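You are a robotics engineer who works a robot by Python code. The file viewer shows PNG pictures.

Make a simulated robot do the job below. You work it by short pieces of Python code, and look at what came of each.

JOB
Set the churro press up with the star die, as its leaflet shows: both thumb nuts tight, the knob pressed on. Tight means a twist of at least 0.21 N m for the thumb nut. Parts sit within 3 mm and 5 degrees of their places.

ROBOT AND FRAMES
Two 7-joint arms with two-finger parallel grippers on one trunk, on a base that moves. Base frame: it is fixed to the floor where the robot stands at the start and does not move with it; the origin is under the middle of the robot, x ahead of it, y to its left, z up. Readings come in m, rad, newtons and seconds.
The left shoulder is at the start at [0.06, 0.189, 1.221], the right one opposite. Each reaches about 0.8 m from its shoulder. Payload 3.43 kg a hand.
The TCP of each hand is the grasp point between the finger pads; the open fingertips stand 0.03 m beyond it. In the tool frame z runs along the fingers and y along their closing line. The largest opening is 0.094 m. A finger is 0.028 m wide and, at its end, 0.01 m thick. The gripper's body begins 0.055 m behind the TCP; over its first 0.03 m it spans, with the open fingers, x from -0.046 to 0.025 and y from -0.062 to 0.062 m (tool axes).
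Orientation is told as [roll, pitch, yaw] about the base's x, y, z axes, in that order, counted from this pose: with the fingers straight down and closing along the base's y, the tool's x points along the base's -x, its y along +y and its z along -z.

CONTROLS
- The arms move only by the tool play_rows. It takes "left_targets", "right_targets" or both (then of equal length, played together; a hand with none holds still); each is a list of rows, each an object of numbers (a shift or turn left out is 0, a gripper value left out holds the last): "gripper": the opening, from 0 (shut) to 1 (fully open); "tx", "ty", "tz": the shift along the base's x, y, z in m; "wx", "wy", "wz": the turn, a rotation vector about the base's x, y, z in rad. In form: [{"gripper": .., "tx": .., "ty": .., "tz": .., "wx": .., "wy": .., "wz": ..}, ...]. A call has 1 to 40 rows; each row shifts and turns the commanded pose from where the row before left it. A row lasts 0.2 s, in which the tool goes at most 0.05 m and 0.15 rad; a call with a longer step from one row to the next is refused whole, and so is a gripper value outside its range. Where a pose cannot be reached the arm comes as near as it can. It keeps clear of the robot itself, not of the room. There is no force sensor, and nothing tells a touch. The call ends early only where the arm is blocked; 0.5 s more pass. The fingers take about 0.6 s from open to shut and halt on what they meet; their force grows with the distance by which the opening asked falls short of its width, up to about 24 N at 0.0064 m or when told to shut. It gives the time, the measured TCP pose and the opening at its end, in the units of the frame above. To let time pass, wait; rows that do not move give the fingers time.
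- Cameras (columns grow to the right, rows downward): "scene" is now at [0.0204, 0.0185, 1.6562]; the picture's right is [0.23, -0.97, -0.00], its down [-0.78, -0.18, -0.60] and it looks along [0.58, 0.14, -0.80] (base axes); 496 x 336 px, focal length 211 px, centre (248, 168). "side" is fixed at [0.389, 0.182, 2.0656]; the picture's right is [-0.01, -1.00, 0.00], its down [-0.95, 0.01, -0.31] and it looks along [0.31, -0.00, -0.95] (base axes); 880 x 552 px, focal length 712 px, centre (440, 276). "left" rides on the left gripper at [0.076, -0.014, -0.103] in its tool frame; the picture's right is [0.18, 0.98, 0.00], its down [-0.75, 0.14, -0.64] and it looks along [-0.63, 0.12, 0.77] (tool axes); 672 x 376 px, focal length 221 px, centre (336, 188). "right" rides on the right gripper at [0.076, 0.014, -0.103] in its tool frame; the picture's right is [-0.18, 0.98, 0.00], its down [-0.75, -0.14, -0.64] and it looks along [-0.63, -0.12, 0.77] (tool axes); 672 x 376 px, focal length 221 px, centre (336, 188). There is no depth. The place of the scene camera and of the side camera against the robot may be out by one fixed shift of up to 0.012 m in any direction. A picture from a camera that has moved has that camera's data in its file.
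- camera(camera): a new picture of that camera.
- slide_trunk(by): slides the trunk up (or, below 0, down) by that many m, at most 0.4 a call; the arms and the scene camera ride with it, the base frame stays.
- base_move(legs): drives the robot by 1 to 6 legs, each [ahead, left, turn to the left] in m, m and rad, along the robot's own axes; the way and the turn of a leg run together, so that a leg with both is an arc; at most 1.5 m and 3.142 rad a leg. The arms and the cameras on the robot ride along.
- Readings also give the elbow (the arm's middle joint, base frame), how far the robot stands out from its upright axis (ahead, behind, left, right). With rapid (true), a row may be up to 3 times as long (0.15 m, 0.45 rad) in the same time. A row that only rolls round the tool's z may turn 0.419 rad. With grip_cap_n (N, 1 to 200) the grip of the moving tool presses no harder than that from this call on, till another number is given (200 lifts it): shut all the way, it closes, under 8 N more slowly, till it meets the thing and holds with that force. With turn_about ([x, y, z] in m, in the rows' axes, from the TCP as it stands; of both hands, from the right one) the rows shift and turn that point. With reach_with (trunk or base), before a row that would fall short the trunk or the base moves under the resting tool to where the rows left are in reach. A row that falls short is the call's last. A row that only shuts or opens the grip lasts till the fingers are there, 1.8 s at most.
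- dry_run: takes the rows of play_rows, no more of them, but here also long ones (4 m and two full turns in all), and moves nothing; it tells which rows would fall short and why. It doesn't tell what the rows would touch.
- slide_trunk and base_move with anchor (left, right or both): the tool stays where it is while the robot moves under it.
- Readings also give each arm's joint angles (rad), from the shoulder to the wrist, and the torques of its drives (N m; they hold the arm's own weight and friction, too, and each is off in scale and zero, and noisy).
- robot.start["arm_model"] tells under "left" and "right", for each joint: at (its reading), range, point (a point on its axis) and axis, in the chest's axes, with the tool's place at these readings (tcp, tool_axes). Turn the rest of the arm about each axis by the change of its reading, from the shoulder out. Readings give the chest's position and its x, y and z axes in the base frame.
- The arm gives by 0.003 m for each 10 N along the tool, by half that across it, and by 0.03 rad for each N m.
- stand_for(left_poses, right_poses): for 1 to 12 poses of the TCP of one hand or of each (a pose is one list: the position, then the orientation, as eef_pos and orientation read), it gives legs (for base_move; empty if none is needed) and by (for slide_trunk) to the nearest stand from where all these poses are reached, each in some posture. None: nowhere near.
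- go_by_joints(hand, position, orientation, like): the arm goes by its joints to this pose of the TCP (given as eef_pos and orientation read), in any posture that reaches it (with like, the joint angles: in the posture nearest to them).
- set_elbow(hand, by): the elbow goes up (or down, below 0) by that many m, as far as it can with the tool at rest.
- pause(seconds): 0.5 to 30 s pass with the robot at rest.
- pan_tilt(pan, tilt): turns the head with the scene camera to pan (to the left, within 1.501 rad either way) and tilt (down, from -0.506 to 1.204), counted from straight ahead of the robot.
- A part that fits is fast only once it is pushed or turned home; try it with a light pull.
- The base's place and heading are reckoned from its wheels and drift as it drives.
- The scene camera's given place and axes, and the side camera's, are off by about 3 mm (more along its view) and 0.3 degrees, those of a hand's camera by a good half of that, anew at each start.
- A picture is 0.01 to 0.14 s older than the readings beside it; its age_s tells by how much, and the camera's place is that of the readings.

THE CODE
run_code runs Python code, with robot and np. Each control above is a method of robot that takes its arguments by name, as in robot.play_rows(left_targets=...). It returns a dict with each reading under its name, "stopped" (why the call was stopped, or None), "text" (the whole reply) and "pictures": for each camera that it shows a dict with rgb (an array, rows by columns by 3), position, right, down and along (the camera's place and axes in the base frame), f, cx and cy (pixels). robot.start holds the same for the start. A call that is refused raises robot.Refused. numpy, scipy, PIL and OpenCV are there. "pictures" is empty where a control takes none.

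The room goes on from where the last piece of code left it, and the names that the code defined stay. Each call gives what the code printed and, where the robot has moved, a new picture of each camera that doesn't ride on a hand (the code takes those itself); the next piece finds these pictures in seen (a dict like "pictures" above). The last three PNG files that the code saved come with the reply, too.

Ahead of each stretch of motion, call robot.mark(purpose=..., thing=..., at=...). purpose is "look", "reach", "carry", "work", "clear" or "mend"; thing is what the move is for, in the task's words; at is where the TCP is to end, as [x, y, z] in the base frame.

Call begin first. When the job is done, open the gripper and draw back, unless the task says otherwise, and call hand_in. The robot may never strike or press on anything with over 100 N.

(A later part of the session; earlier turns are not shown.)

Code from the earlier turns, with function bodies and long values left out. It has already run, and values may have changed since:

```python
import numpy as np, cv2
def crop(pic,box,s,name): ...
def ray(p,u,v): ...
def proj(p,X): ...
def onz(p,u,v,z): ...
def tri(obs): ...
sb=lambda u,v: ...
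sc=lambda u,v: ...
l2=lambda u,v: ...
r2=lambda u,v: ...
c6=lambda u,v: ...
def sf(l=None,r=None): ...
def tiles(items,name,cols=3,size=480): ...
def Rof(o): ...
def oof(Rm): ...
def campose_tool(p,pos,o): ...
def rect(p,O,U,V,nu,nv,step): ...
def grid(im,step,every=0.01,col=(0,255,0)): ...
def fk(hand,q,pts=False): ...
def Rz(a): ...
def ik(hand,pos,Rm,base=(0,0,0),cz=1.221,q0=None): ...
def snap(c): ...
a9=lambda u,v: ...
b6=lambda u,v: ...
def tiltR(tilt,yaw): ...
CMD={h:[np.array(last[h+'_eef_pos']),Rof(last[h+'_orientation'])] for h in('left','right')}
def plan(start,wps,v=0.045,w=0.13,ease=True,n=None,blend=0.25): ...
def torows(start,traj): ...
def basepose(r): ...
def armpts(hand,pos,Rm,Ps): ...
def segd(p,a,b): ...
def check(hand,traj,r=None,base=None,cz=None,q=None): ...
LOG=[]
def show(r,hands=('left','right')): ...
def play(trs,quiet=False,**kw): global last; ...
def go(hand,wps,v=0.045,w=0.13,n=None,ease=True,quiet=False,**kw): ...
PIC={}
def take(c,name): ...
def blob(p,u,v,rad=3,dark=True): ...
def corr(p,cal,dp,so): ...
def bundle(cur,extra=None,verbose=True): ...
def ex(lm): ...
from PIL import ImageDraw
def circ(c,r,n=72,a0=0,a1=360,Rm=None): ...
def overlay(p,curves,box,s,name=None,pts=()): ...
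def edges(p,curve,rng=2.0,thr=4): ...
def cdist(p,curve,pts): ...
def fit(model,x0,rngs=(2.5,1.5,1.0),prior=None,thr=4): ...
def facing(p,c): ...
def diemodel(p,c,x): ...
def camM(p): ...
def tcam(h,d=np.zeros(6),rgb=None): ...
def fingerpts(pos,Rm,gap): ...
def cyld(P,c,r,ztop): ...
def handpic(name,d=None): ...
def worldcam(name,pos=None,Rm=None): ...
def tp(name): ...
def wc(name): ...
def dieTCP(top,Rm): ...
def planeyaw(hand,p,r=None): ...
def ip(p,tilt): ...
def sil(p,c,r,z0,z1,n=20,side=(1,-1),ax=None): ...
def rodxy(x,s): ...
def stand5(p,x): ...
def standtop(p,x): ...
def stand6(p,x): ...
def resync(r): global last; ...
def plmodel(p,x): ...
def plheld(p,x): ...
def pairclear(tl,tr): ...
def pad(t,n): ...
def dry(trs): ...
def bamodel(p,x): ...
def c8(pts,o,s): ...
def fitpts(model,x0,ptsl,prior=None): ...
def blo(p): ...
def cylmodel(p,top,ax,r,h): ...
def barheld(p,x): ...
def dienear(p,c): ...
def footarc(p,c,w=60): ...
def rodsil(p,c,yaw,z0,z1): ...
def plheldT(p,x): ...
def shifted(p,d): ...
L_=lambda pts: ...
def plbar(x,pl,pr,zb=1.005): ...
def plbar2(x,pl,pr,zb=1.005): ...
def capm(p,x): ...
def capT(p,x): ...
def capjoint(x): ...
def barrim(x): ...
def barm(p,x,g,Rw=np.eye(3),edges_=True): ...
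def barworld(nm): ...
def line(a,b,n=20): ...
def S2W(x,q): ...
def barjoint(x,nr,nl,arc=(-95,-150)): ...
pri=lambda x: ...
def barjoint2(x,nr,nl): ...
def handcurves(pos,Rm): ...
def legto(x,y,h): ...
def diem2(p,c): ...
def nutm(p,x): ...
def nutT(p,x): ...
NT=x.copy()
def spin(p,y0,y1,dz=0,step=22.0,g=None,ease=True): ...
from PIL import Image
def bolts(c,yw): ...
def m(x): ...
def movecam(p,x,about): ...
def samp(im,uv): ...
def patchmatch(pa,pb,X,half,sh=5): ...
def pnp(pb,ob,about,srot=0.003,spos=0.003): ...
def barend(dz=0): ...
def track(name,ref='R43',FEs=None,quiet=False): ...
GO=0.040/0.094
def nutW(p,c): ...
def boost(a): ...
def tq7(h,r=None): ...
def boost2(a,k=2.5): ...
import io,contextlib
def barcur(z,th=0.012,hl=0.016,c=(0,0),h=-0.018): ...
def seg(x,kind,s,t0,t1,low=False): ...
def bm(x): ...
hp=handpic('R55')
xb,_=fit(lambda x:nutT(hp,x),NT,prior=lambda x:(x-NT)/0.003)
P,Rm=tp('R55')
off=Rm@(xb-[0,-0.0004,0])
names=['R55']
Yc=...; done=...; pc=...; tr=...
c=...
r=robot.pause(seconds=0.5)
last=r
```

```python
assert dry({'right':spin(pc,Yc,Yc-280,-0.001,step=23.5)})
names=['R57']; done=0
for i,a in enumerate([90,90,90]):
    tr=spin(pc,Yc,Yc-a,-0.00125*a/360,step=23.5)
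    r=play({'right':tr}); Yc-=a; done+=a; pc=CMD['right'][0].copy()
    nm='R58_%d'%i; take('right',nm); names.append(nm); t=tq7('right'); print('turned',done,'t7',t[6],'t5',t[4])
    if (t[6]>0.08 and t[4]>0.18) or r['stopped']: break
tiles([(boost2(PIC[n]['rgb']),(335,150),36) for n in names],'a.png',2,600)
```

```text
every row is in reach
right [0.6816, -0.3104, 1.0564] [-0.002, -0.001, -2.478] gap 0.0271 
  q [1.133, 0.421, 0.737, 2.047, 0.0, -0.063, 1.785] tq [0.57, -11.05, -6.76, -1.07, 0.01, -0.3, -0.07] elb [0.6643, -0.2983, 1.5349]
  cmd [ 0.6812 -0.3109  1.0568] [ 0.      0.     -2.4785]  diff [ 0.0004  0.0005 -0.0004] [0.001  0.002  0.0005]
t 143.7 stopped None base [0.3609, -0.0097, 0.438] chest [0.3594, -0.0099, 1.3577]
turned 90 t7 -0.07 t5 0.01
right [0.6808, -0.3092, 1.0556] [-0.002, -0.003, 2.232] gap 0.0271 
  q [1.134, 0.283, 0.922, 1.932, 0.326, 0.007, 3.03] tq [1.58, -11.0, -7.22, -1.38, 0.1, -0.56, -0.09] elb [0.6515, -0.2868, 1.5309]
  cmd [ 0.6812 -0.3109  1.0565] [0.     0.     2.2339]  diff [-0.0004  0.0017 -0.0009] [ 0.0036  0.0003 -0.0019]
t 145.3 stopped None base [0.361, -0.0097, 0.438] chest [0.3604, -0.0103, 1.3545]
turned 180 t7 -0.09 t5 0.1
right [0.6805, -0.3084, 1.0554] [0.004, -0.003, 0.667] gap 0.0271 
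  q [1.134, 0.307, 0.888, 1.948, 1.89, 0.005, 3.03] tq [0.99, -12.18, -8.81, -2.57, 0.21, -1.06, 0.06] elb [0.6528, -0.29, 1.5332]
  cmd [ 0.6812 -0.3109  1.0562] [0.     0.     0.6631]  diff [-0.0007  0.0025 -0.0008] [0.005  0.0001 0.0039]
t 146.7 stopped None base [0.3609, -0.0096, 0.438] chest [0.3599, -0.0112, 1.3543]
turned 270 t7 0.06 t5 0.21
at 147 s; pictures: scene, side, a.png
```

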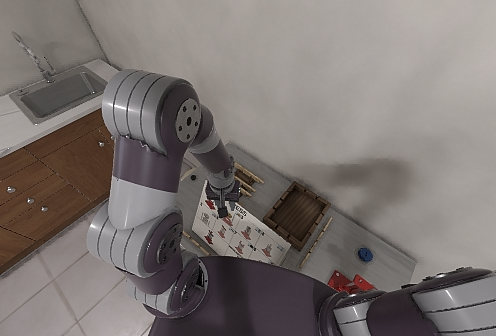

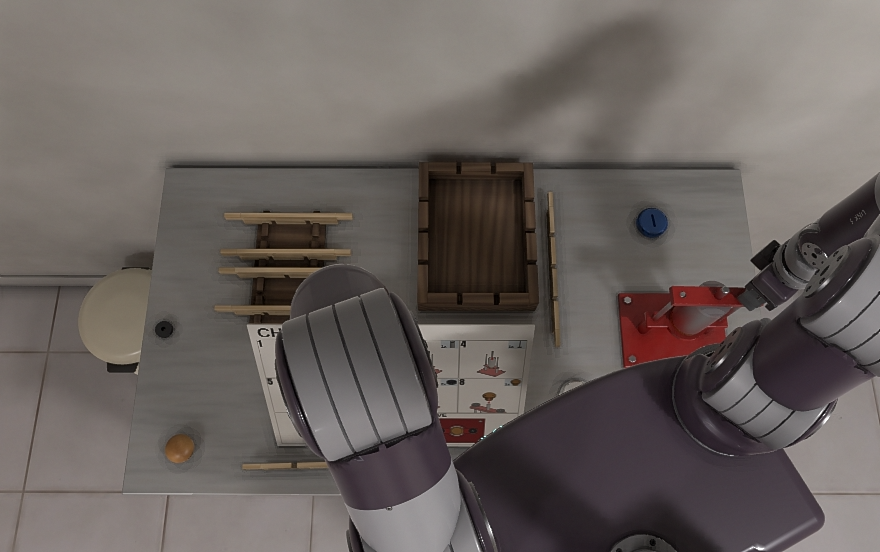

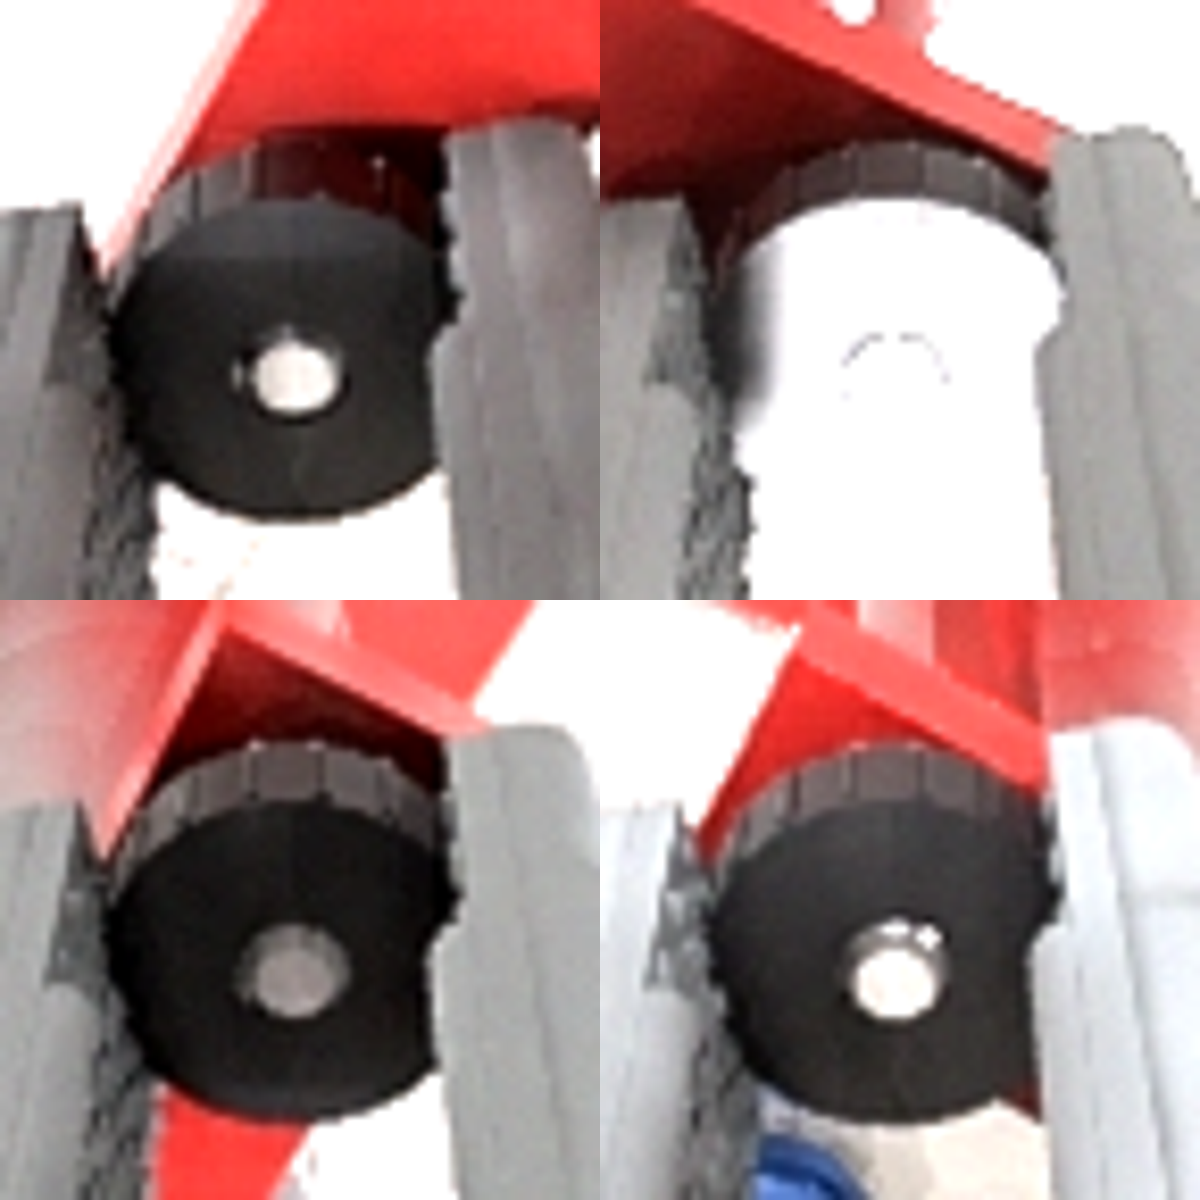

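```python
tr=spin(pc,Yc,Yc-45,-0.0002,step=15)
assert dry({'right':tr})
r=play({'right':tr}); Yc-=45; pc=CMD['right'][0].copy()
take('right','R59'); 
tiles([(boost2(PIC[n]['rgb']),(335,150),36) for n in ['R58_2','R59']],'a.png',2,600)
```

```text
every row is in reach
right [0.6805, -0.3088, 1.0553] [0.003, -0.002, -0.118] gap 0.027 
  q [1.134, 0.311, 0.885, 1.955, 2.674, 0.01, 3.032] tq [0.78, -10.67, -4.59, -0.61, 0.21, -1.09, 0.1] elb [0.6542, -0.2883, 1.531]
  cmd [ 0.6812 -0.3109  1.056 ] [ 0.      0.     -0.1223]  diff [-0.0007  0.0021 -0.0007] [ 0.0027 -0.0023  0.0043]
t 147.9 stopped None base [0.361, -0.0097, 0.438] chest [0.3614, -0.0126, 1.3546]
at 148 s; pictures: scene, side, a.png
```

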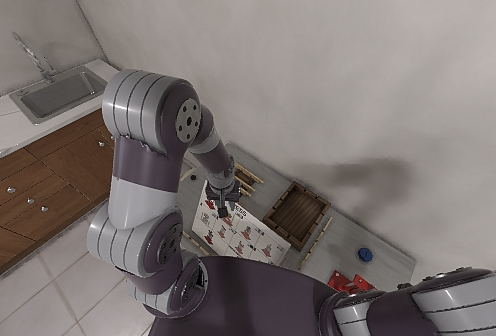

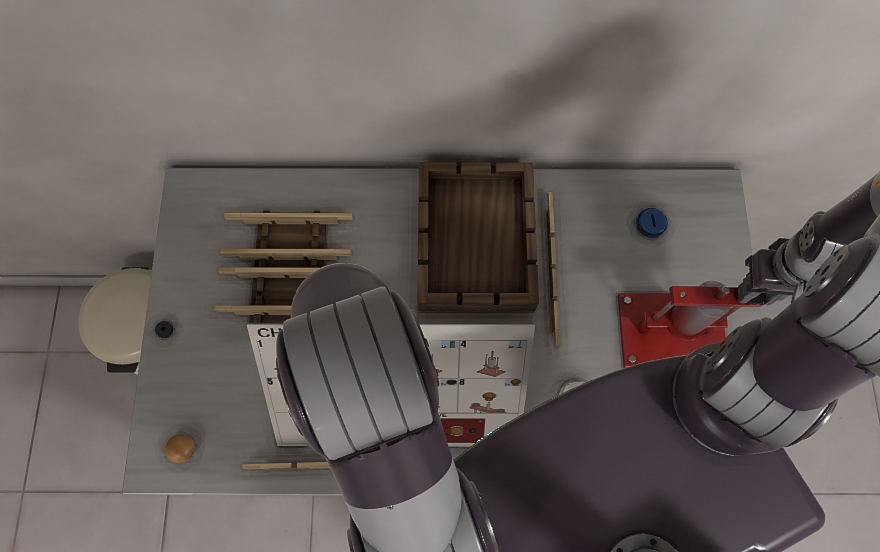

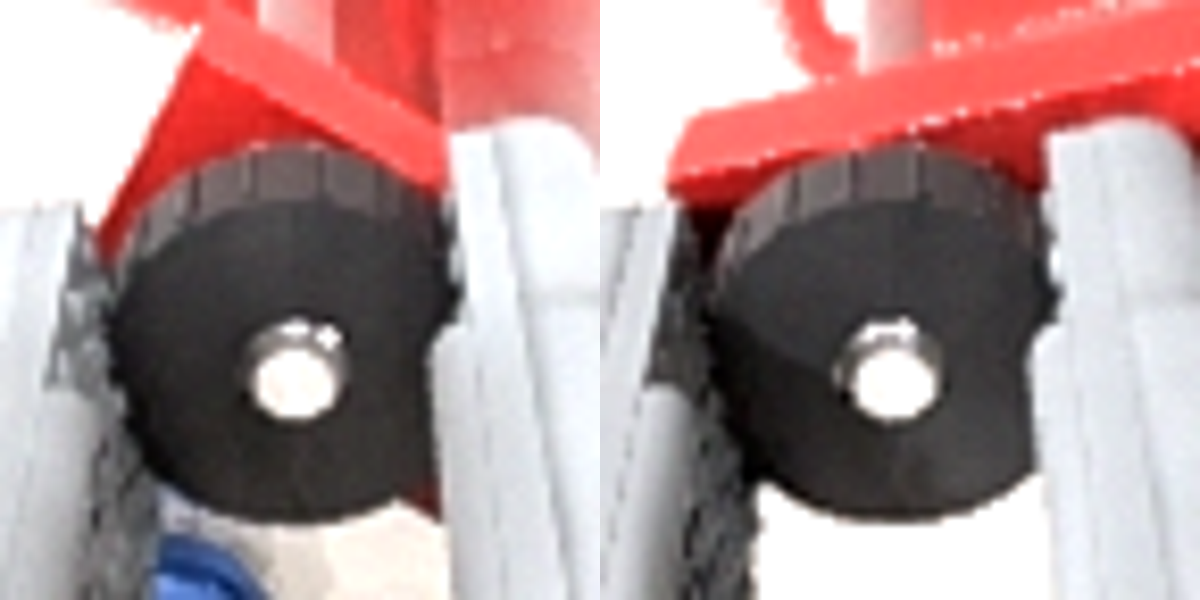

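```python
pc=np.array([0.6812,-0.3103,1.0568])
robot.mark(purpose='work',thing='thumb nut',at=[0.681,-0.310,1.056])
tr=[(pc,CMD['right'][1],GO)]+spin(pc,Yc,Yc+340,0,step=23.5)
assert dry({'right':tr})
r=play({'right':tr}); Yc+=340
take('right','R60'); hp=handpic('R60')
xb,_=fit(lambda x:nutT(hp,x),NT,prior=lambda x:(x-NT)/0.003)
P,Rm=tp('R60'); off=Rm@(xb-[0,-0.0004,0]); print(off)
names=['R60']; done=0
if np.linalg.norm(off[:2])<0.002:
  for i,a in enumerate([60,60,60]):
    tr=([(pc,CMD['right'][1],0.0)] if i==0 else [])+spin(pc,Yc,Yc-a,-0.001*a/360,step=20)
    r=play({'right':tr}); Yc-=a; done+=a; pc=CMD['right'][0].copy()
    nm='R61_%d'%i; take('right',nm); names.append(nm); t=tq7('right'); print('turned',done,'t7',t[6],'t5',t[4])
    if t[6]>0.26 or r['stopped']: break
tiles([(boost2(PIC[n]['rgb']),(335,150),36) for n in names],'a.png',2,600)
```

```text
every row is in reach
right [0.6797, -0.3102, 1.0569] [0.001, 0.0, -0.471] gap 0.0403 
  q [1.134, 0.417, 0.745, 2.042, -0.037, -0.063, -0.187] tq [-0.66, -11.11, -6.53, -1.31, 0.09, 0.05, -0.08] elb [0.6636, -0.2987, 1.5356]
  cmd [ 0.6812 -0.3103  1.0568] [ 0.      0.     -0.4714]  diff [-0.0015  0.0001  0.0001] [ 0.0009 -0.0005  0.0004]
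t 152.6 stopped None base [0.3609, -0.0097, 0.438] chest [0.3592, -0.0113, 1.3571]
fit [-0.0006  0.0004  0.0204] sd mm [0.21 0.07 0.31] rms px [(30, 0.11), (12, 0.35), (17, 0.37)]
[ 0.0009  0.0005 -0.0204]
right [0.6815, -0.3109, 1.0559] [0.001, 0.002, -1.512] gap 0.029 
  q [1.129, 0.407, 0.759, 2.033, -0.038, -0.059, 0.864] tq [-0.02, -10.22, -6.25, -1.37, 0.27, 0.0, 0.03] elb [0.6678, -0.297, 1.5352]
  cmd [ 0.6812 -0.3103  1.0566] [ 0.      0.     -1.5186]  diff [ 0.0003 -0.0006 -0.0007] [ 0.0021 -0.0009  0.0066]
t 154.2 stopped None base [0.3609, -0.0097, 0.438] chest [0.359, -0.0114, 1.3571]
turned 60 t7 0.03 t5 0.27
right [0.6818, -0.3111, 1.0554] [-0.001, -0.001, -2.555] gap 0.0289 
  q [1.127, 0.442, 0.74, 2.037, -0.01, -0.077, 1.878] tq [0.13, -11.57, -6.67, -0.78, 0.24, -0.11, 0.25] elb [0.6694, -0.2993, 1.5341]
  cmd [ 0.6812 -0.3103  1.0565] [ 0.      0.     -2.5657]  diff [ 0.0006 -0.0008 -0.0011] [0.0003 0.0014 0.0107]
t 155.6 stopped None base [0.3609, -0.0097, 0.438] chest [0.3604, -0.0119, 1.3615]
turned 120 t7 0.25 t5 0.24
right [0.6818, -0.3114, 1.0555] [-0.005, -0.004, 2.681] gap 0.0286 
  q [1.129, 0.429, 0.756, 2.025, -0.03, -0.066, 2.944] tq [-0.24, -11.47, -6.56, -1.09, 0.06, -0.16, 0.15] elb [0.6697, -0.2983, 1.5325]
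  cmd [ 0.6812 -0.3103  1.0563] [0.     0.     2.6702]  diff [ 0.0006 -0.0011 -0.0008] [0.0063 0.0013 0.0108]
t 156.8 stopped None base [0.3609, -0.0097, 0.438] chest [0.3607, -0.0122, 1.3615]
turned 180 t7 0.15 t5 0.06
at 157 s; pictures: scene, side, a.png
```

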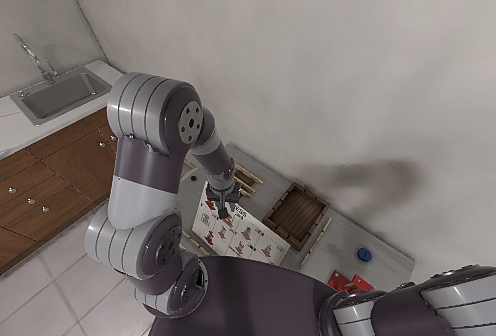

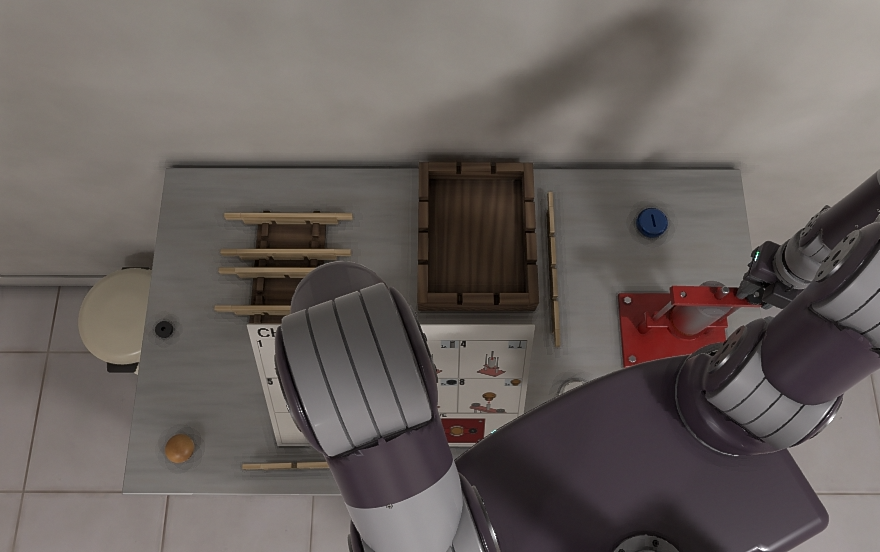

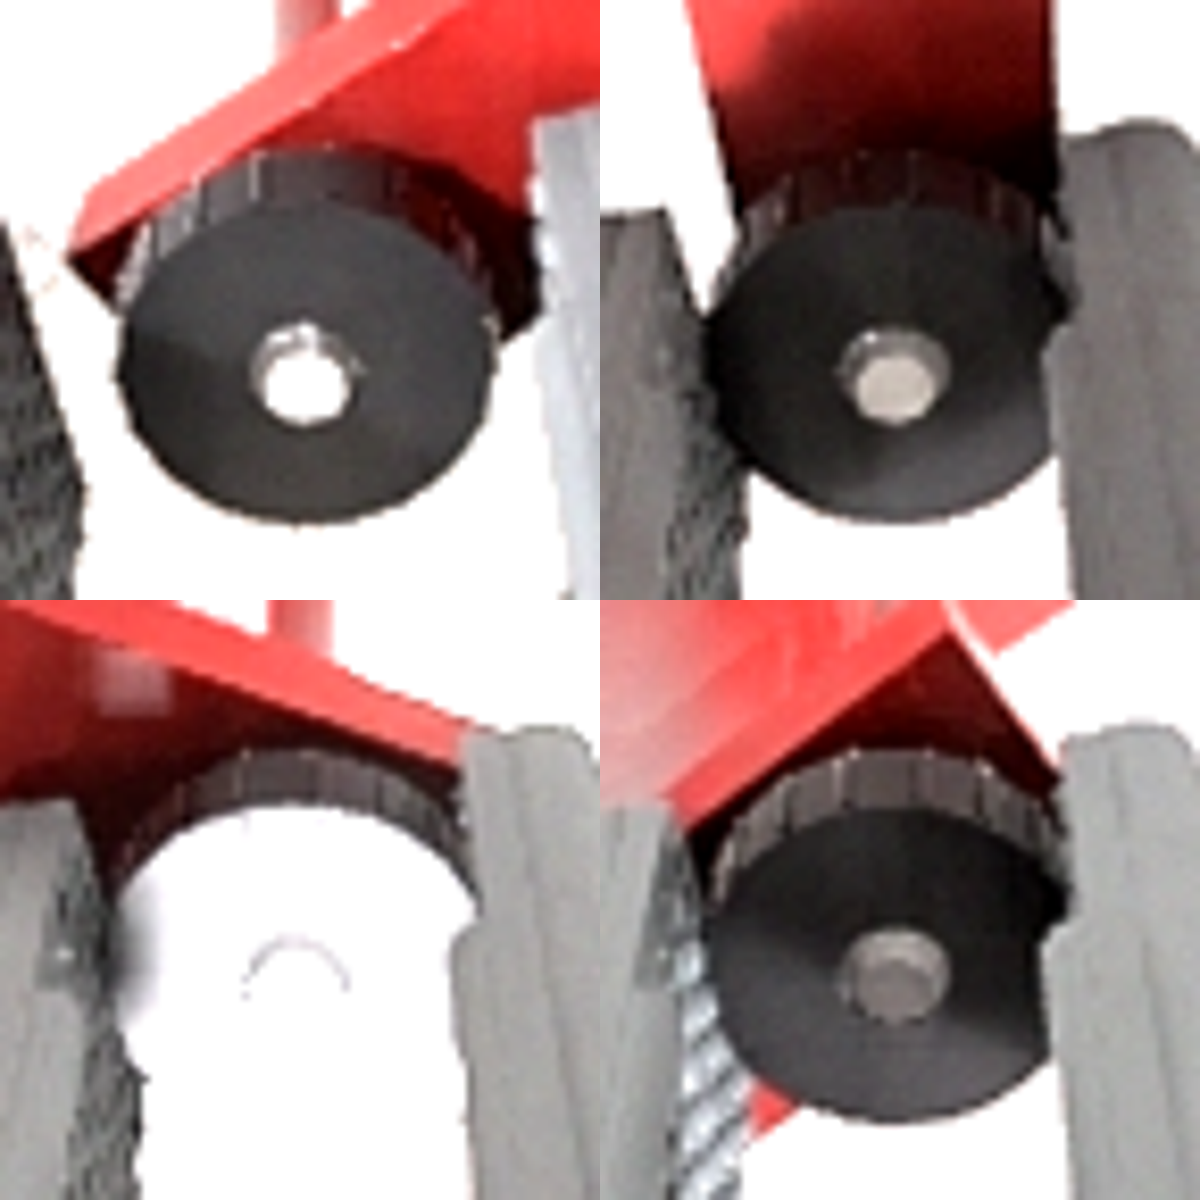

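```python
def tipm(hp,c,z): return [(hp,circ(np.array(c)+[0,0,-z],0.003,30,100,260))]
seq={'R54_4':1605,'R55':1605,'R56_0':1765,'R57':1855,'R58_1':2035,'R58_2':2125,'R59':2170,'R60':2170,'R61_0':2230,'R61_1':2290,'R61_2':2350}
def prof(n):
    g=PIC[n]['rgb'].astype(float).mean(2); hp=handpic(n)
    with contextlib.redirect_stdout(io.StringIO()):
        xb,_=fit(lambda x:nutT(hp,x)[:1],[0,-0.0004,0.020],prior=lambda x:(x-[0,-0.0004,0.020])/[0.003,0.003,0.0001])
    u=int(round(proj(hp,xb)[0])); pr=g[150:182,u-2:u+2].mean(1); gr=np.diff(pr)
    def cen(i0,i1,sg):
        w=gr[i0:i1]*sg; i=int(np.argmax(w)); lo=max(i-1,0); ww=np.clip(w[lo:i+2],0,None); return 151+i0+lo+(ww*np.arange(len(ww))).sum()/ww.sum()
    return cen(10,19,-1),cen(23,30,np.sign(gr[23:30][np.argmax(np.abs(gr[23:30]))]))
for n,a in seq.items():
    t,f=prof(n); print(n,a,round(t,2),round(f,2),round(f-t,2))
tiles([(PIC[n]['rgb'],(335,160),20) for n in ['R58_1','R58_2','R59','R60','R61_0','R61_2']],'a.png',3,480)
```

```text
R54_4 1605 162.68 177.1 14.42
R55 1605 162.24 176.85 14.6
R56_0 1765 163.24 177.06 13.81
R57 1855 163.34 176.96 13.62
R58_1 2035 163.88 177.14 13.26
R58_2 2125 164.21 177.07 12.86
R59 2170 164.24 176.96 12.71
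R60 2170 164.38 177.4 13.02
R61_0 2230 164.48 177.27 12.79
R61_1 2290 165.0 177.94 12.94
R61_2 2350 164.24 177.56 13.32
at 157 s; pictures: a.png
```

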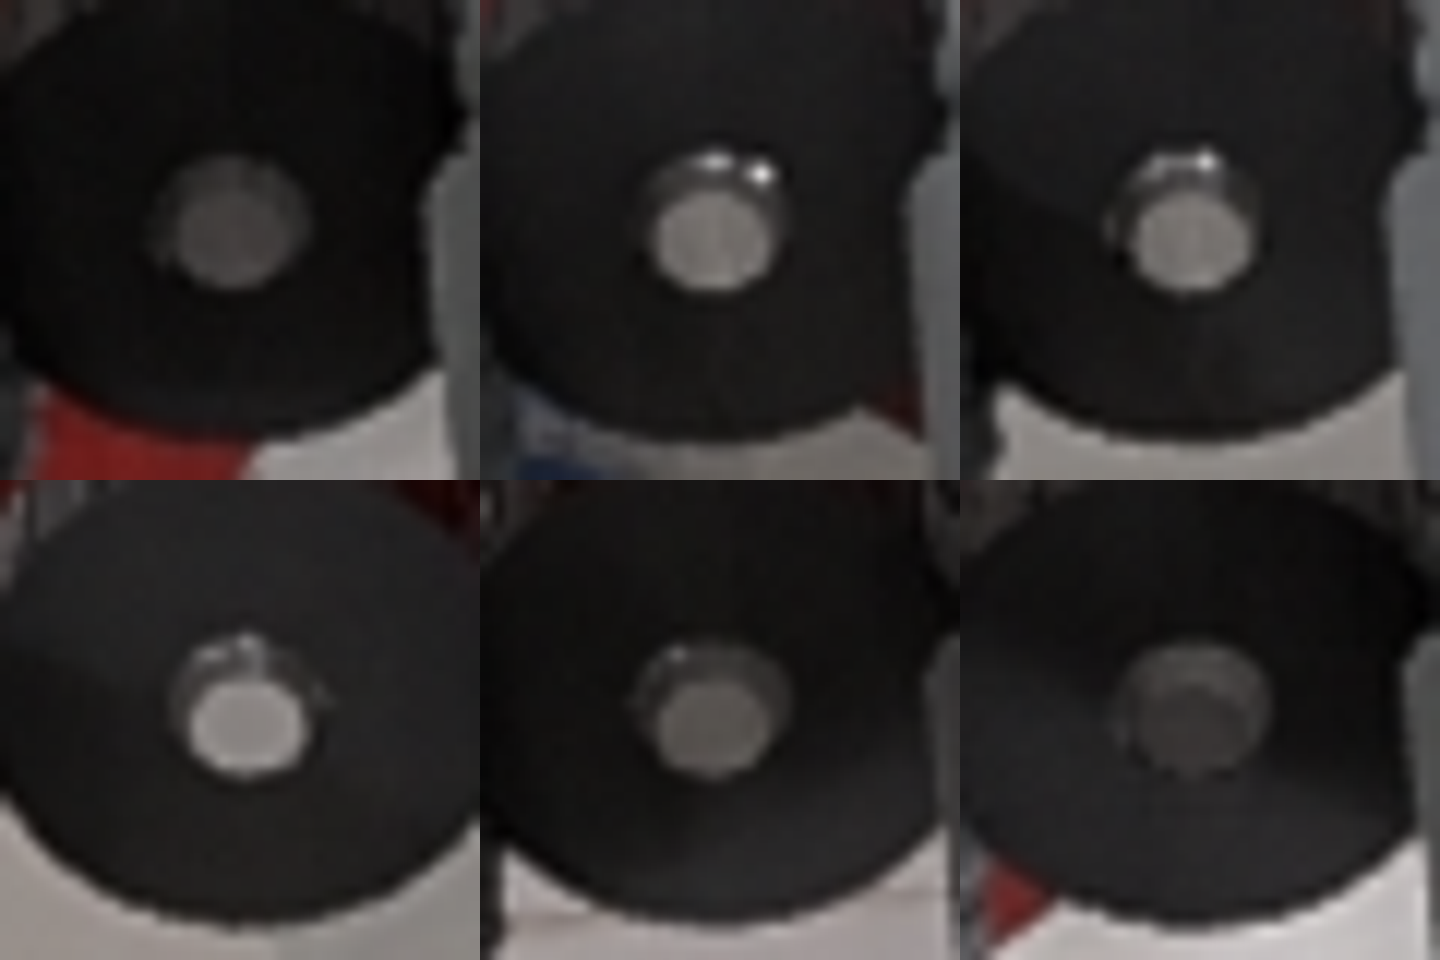

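```python
print([l for l in last['text'].split('\n') if 'cap' in l.lower()], any('grip_cap' in r_['text'] or 'capped' in r_['text'] for r_ in LOG))
tr=spin(pc,Yc,Yc-30,0,step=10,g=0.0)
assert dry({'right':tr})
r=play({'right':tr},grip_cap_n=200); Yc-=30; pc=CMD['right'][0].copy()
take('right','R62'); print(r['text'][:900])
tiles([(boost2(PIC[n]['rgb']),(335,150),36) for n in ['R61_2','R62']],'a.png',2,700)
```

```text
[] False
every row is in reach
right [0.682, -0.3102, 1.0551] [0.002, -0.001, 2.162] gap 0.0286 
  q [1.126, 0.311, 0.906, 1.93, 0.41, -0.007, 3.025] tq [-0.21, -9.61, -6.33, -0.3, 0.44, 0.26, 0.3] elb [0.657, -0.2878, 1.5333]
  cmd [ 0.6812 -0.3103  1.0563] [0.     0.     2.1466]  diff [ 0.0008  0.0001 -0.0012] [-0.0003  0.0022  0.0154]
t 158.0 stopped None base [0.3609, -0.0097, 0.438] chest [0.3597, -0.0117, 1.3577]
time_s: 158.0
left_eef_pos: [0.5779, 0.2685, 1.1812]
left_orientation: [0.003, -0.006, 0.567]
left_finger_gap: 0.0334
left_joint angles: [-0.112, 0.182, 0.365, 2.283, -0.012, 0.309, 0.251]
left_joint torques: [0.23, -5.78, -5.17, -1.87, 0.08, 0.09, 0.05]
left_elbow: [0.4637, 0.2307, 1.6321]
right_eef_pos: [0.682, -0.3102, 1.0551]
right_orientation: [0.002, -0.001, 2.162]
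right_finger_gap: 0.0286
right_joint angles: [1.126, 0.311, 0.906, 1.93, 0.41, -0.007, 3.025]
right_joint torques: [-0.21, -9.61, -6.33, -0.3, 0.44, 0.26, 0.3]
right_elbow: [0.657, -0.2878, 1.5333]
right joints allow a turn about the tool's z of: [2.269, -6.283]
trunk travel left (down, up): [-0.934, 0.056]
robot x, y, heading: [0.3609, -0.0097, 0.438]
stands out: [0.364, 0.264, 0.26, 0.514]
chest position: [0.3597, -0.0117, 1.3577]
chest axes: [[0.9047, 0.426, -0.0002], [-0.426, 0.9047, 0.0011], [0.0007, -0.0009, 1.0]]
at 158 s; pictures: scene, side, a.png
```

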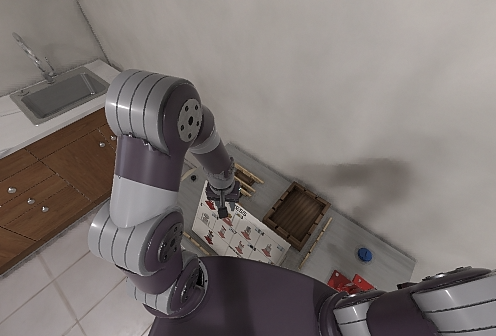

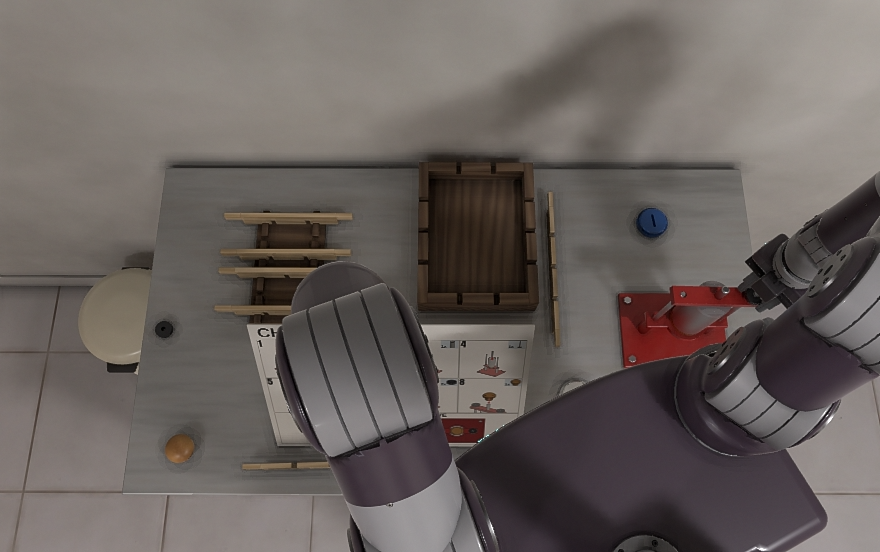

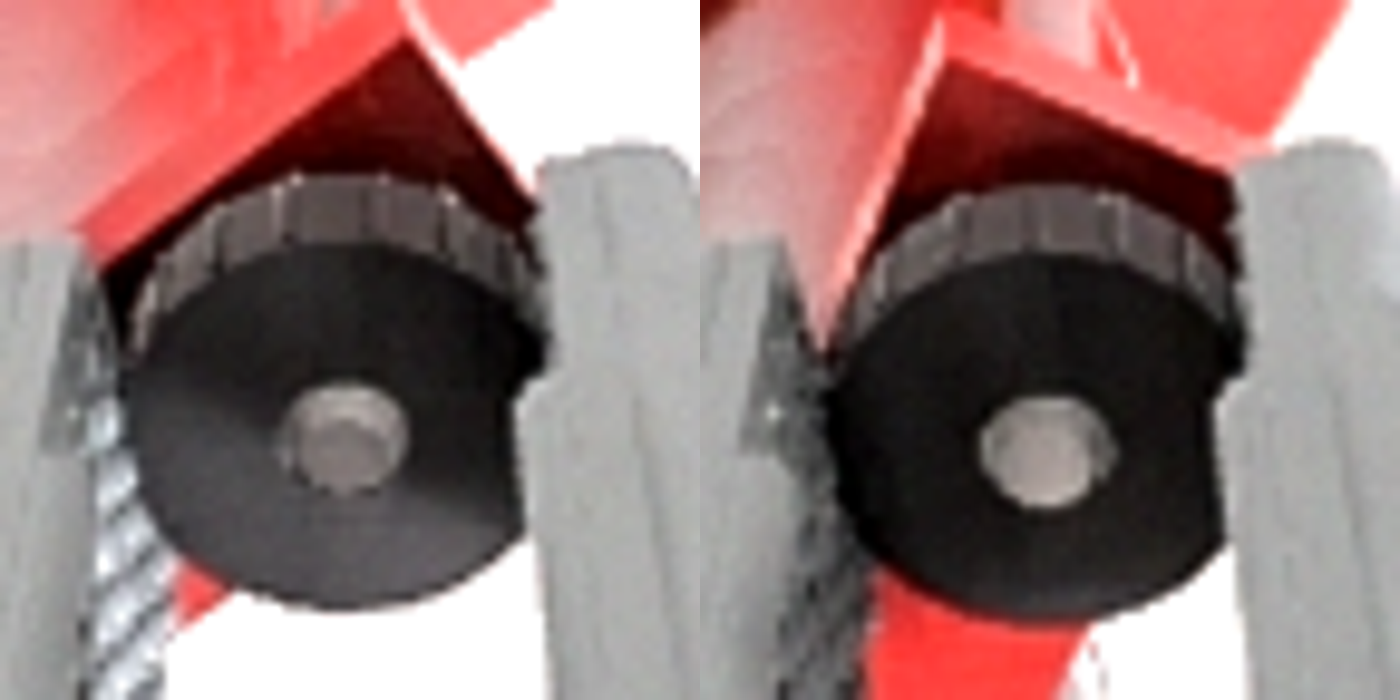

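```python
print(robot.start['text'][robot.start['text'].find('stands out')-5:][:120])
Image.fromarray(PIC['R61_2']['rgb']).resize((1344,752),Image.LANCZOS).save('a.png')
Image.fromarray(PIC['R61_1']['rgb']).resize((1344,752),Image.LANCZOS).save('b.png')
Image.fromarray(PIC['R54_3']['rgb']).resize((1344,752),Image.LANCZOS).save('c.png')
```

```text
003]
stands out: [0.425, 0.23, 0.259, 0.267]
chest position: [0.0007, 0.0002, 1.2209]
chest axes: [[1.0, 0.0, -0.0008], 
at 158 s; pictures: a.png, b.png, c.png
```

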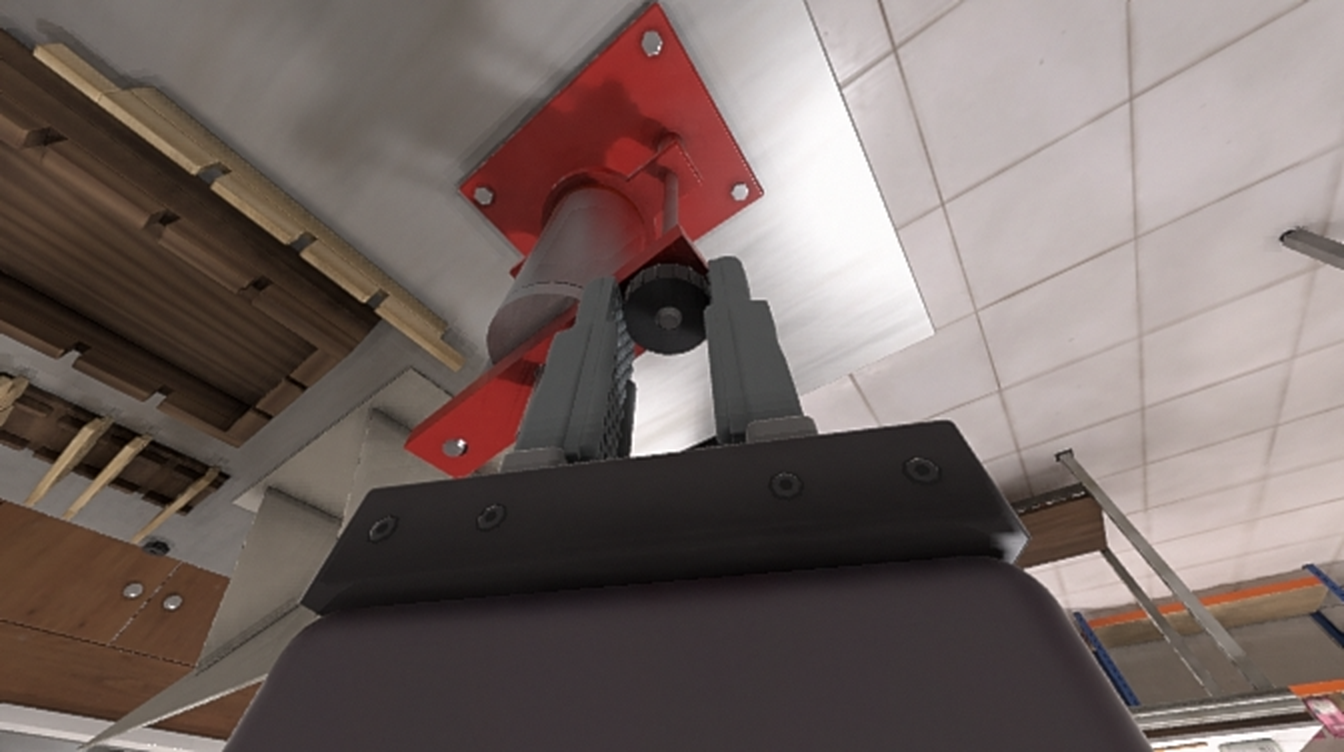

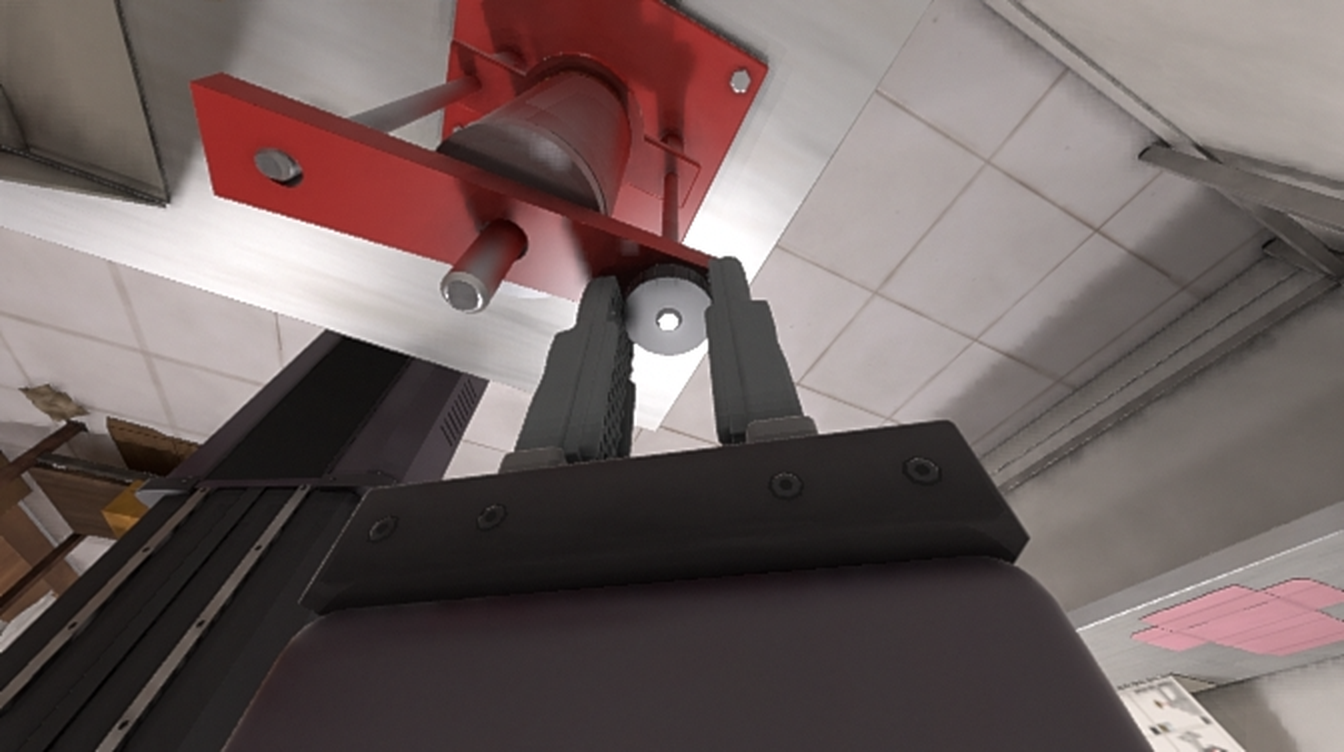

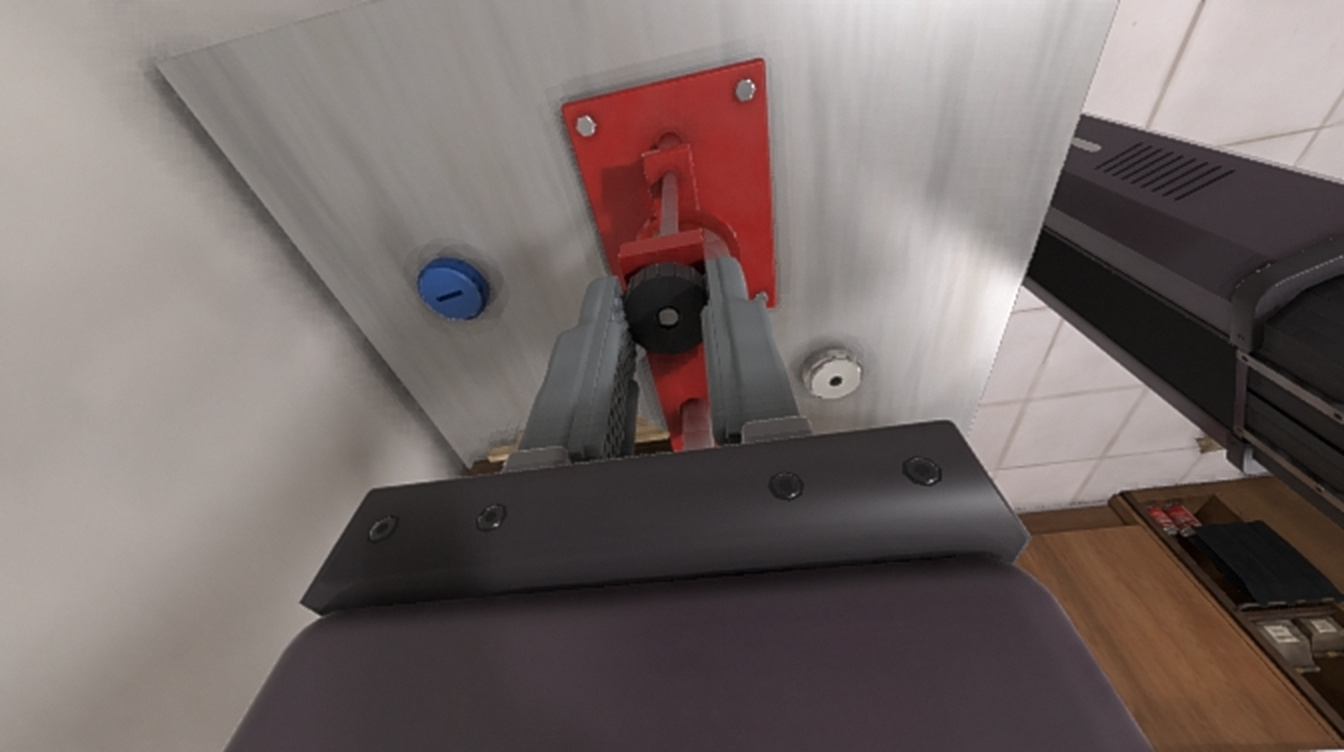

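```python
allv={'R47':360,'R48':485,'R51':985,'R52':1125,'R53':1125,'R54_1':1395,'R54_2':1465,'R54_4':1605,'R55':1605,'R56_0':1765,'R58_0':1945,'R58_1':2035,'R58_2':2125,'R59':2170,'R61_1':2290,'R61_2':2350}
RL=np.array([0.6830,-0.1982,1.0375])
ims=[]
for n,a in allv.items():
    q=wc(n); u=proj(q,RL-[0,0,0.006]); 
    im=overlay(q,[circ(RL,0.003,12),circ(RL-[0,0,0.013],0.0046,14)],(u[0]-35,u[1]-35,u[0]+35,u[1]+35),5); ImageDraw.Draw(im).text((5,5),'%s %d'%(n,a),fill=(255,255,0)); ims.append(im)
o=Image.new('RGB',(1400,1400))
for i,im in enumerate(ims): o.paste(im,((i%4)*350,(i//4)*350))
o.save('a.png')
```

```text
at 158 s; pictures: a.png
```

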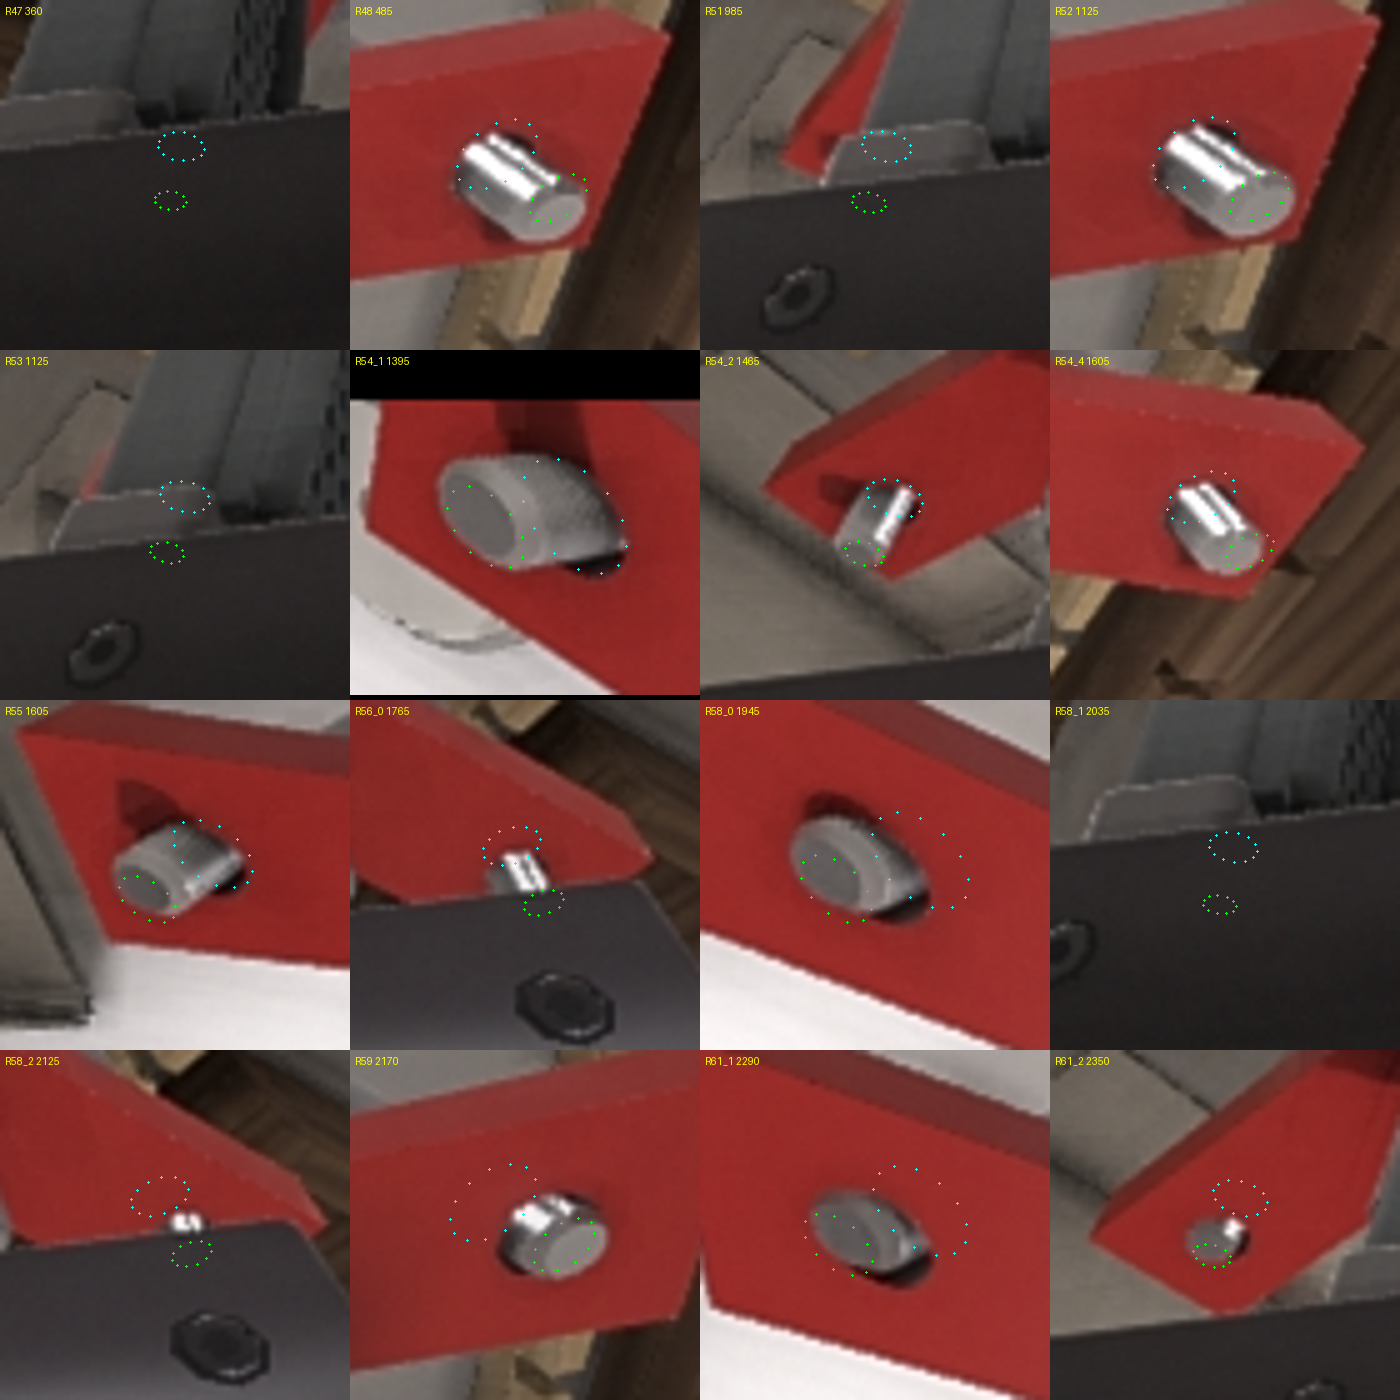

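```python
RR=np.array([0.6810,-0.3100]); hd=-0.024
def tbar(x,part):
    """x: rise of the top face at the left rod, dx,dy of the bar, heading; pivot at the cap's right edge"""
    rise,dx,dy,h=x; a=np.arctan2(rise,0.085)
    u=np.array([-np.sin(h)*np.cos(a),np.cos(h)*np.cos(a),np.sin(a)]); v=np.array([np.cos(h),np.sin(h),0]); w=np.cross(v,u)
    piv=np.r_[RR+[dx,dy],1.013]+0.027*np.array([-np.sin(h),np.cos(h),0])
    def Pt(s,t,z): return piv+u*(s-0.027)+v*t+w*z
    L_=0.128
    d={'A':line(Pt(0.075,.014,.012),Pt(L_-0.003,.014,.012),16),'B':line(Pt(0.075,-.014,.012),Pt(L_-0.003,-.014,.012),16),'E':line(Pt(L_,-.011,.012),Pt(L_,.011,.012),12),
       'a':line(Pt(0.085,.014,0),Pt(L_-0.003,.014,0),16),'b':line(Pt(0.085,-.014,0),Pt(L_-0.003,-.014,0),16),'H':np.array([Pt(0.112+0.005*np.cos(t),0.005*np.sin(t),.012) for t in np.linspace(0,6.28,16)])}
    return [d[k] for k in part]
def nutcam(n):
    hp=handpic(n)
    with contextlib.redirect_stdout(io.StringIO()):
        xb,_=fit(lambda x:nutT(hp,x),[0,-0.0004,0.0197],prior=lambda x:(x-[0,-0.0004,0.0197])/[0.003,0.003,0.0005])
    P,Rm=tp(n); w=P+Rm@xb; a=min(allv.get(n,2200),2200)
    return shifted(wc(n),np.r_[RR,1.0381+(1605-a)/360*0.00125]-w)
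ims=[]; guess={'R48':0,'R52':0,'R54_1':0,'R54_4':0.001,'R55':0.001,'R58_0':0.005,'R59':0.008,'R61_1':0.0085}
allv['R62']=2380
for n,g in guess.items():
    q=nutcam(n); part='ABE'+('b' if q['position'][0]<0.68 else 'a')
    print(n,allv[n],end=' '); x,_=fit(lambda x:[(q,c) for c in tbar(x,part)],[g,0,0,hd],rngs=(4,2.5,1.5),prior=lambda x:[x[1]/0.0003,x[2]/0.0003,(x[3]-hd)/0.004])
    u=proj(q,RL-[0,0.012,0.008]); im=overlay(q,tbar(x,part+'H'),(u[0]-58,u[1]-58,u[0]+58,u[1]+58),3); ImageDraw.Draw(im).text((5,5),n,fill=(255,255,0)); ims.append(im)
o=Image.new('RGB',(1400,700))
for i,im in enumerate(ims): o.paste(im,((i%4)*350,(i//4)*350))
o.save('a.png')
tiles([(PIC[n]['rgb'],(420,110),110) for n in ['R52','R59']],'b.png',2,700)
```

```text
R48 485 fit [-0.0009 -0.0003  0.0004 -0.0301] sd mm [0.38 0.25 0.32 2.9 ] rms px [(15, 0.2), (15, 0.3), (12, 0.07), (16, 0.12)]
R52 1125 fit [-0.0005 -0.0004  0.0008 -0.0303] sd mm [0.42 0.24 0.35 2.84] rms px [(14, 0.17), (16, 0.34), (12, 0.13), (16, 0.13)]
R54_1 1395 fit [-0.001  -0.0006  0.0004 -0.0204] sd mm [0.34 0.25 0.21 3.18] rms px [(10, 0.2), (16, 0.09), (4, 0.11), (9, 0.5)]
R54_4 1605 fit [ 0.003  -0.0002  0.0001 -0.0245] sd mm [0.25 0.22 0.26 2.44] rms px [(15, 0.34), (15, 0.34), (12, 0.12), (16, 0.3)]
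R55 1605 fit [ 0.0007 -0.0005  0.0009 -0.008 ] sd mm [0.37 0.24 0.34 2.99] rms px [(16, 0.14), (16, 0.21), (12, 0.1), (16, 0.17)]
R58_0 1945 fit [ 0.0068  0.0004  0.     -0.0105] sd mm [0.31 0.19 0.3  2.38] rms px [(16, 0.1), (16, 0.14), (16, 0.09)]
R59 2170 fit [ 0.0084  0.0006 -0.     -0.0276] sd mm [0.37 0.22 0.3  2.69] rms px [(15, 0.15), (16, 0.27), (16, 0.18)]
R61_1 2290 fit [ 0.0091  0.0009  0.     -0.0079] sd mm [0.32 0.2  0.3  2.54] rms px [(16, 0.09), (16, 0.14), (16, 0.08)]
at 158 s; pictures: a.png, b.png
```

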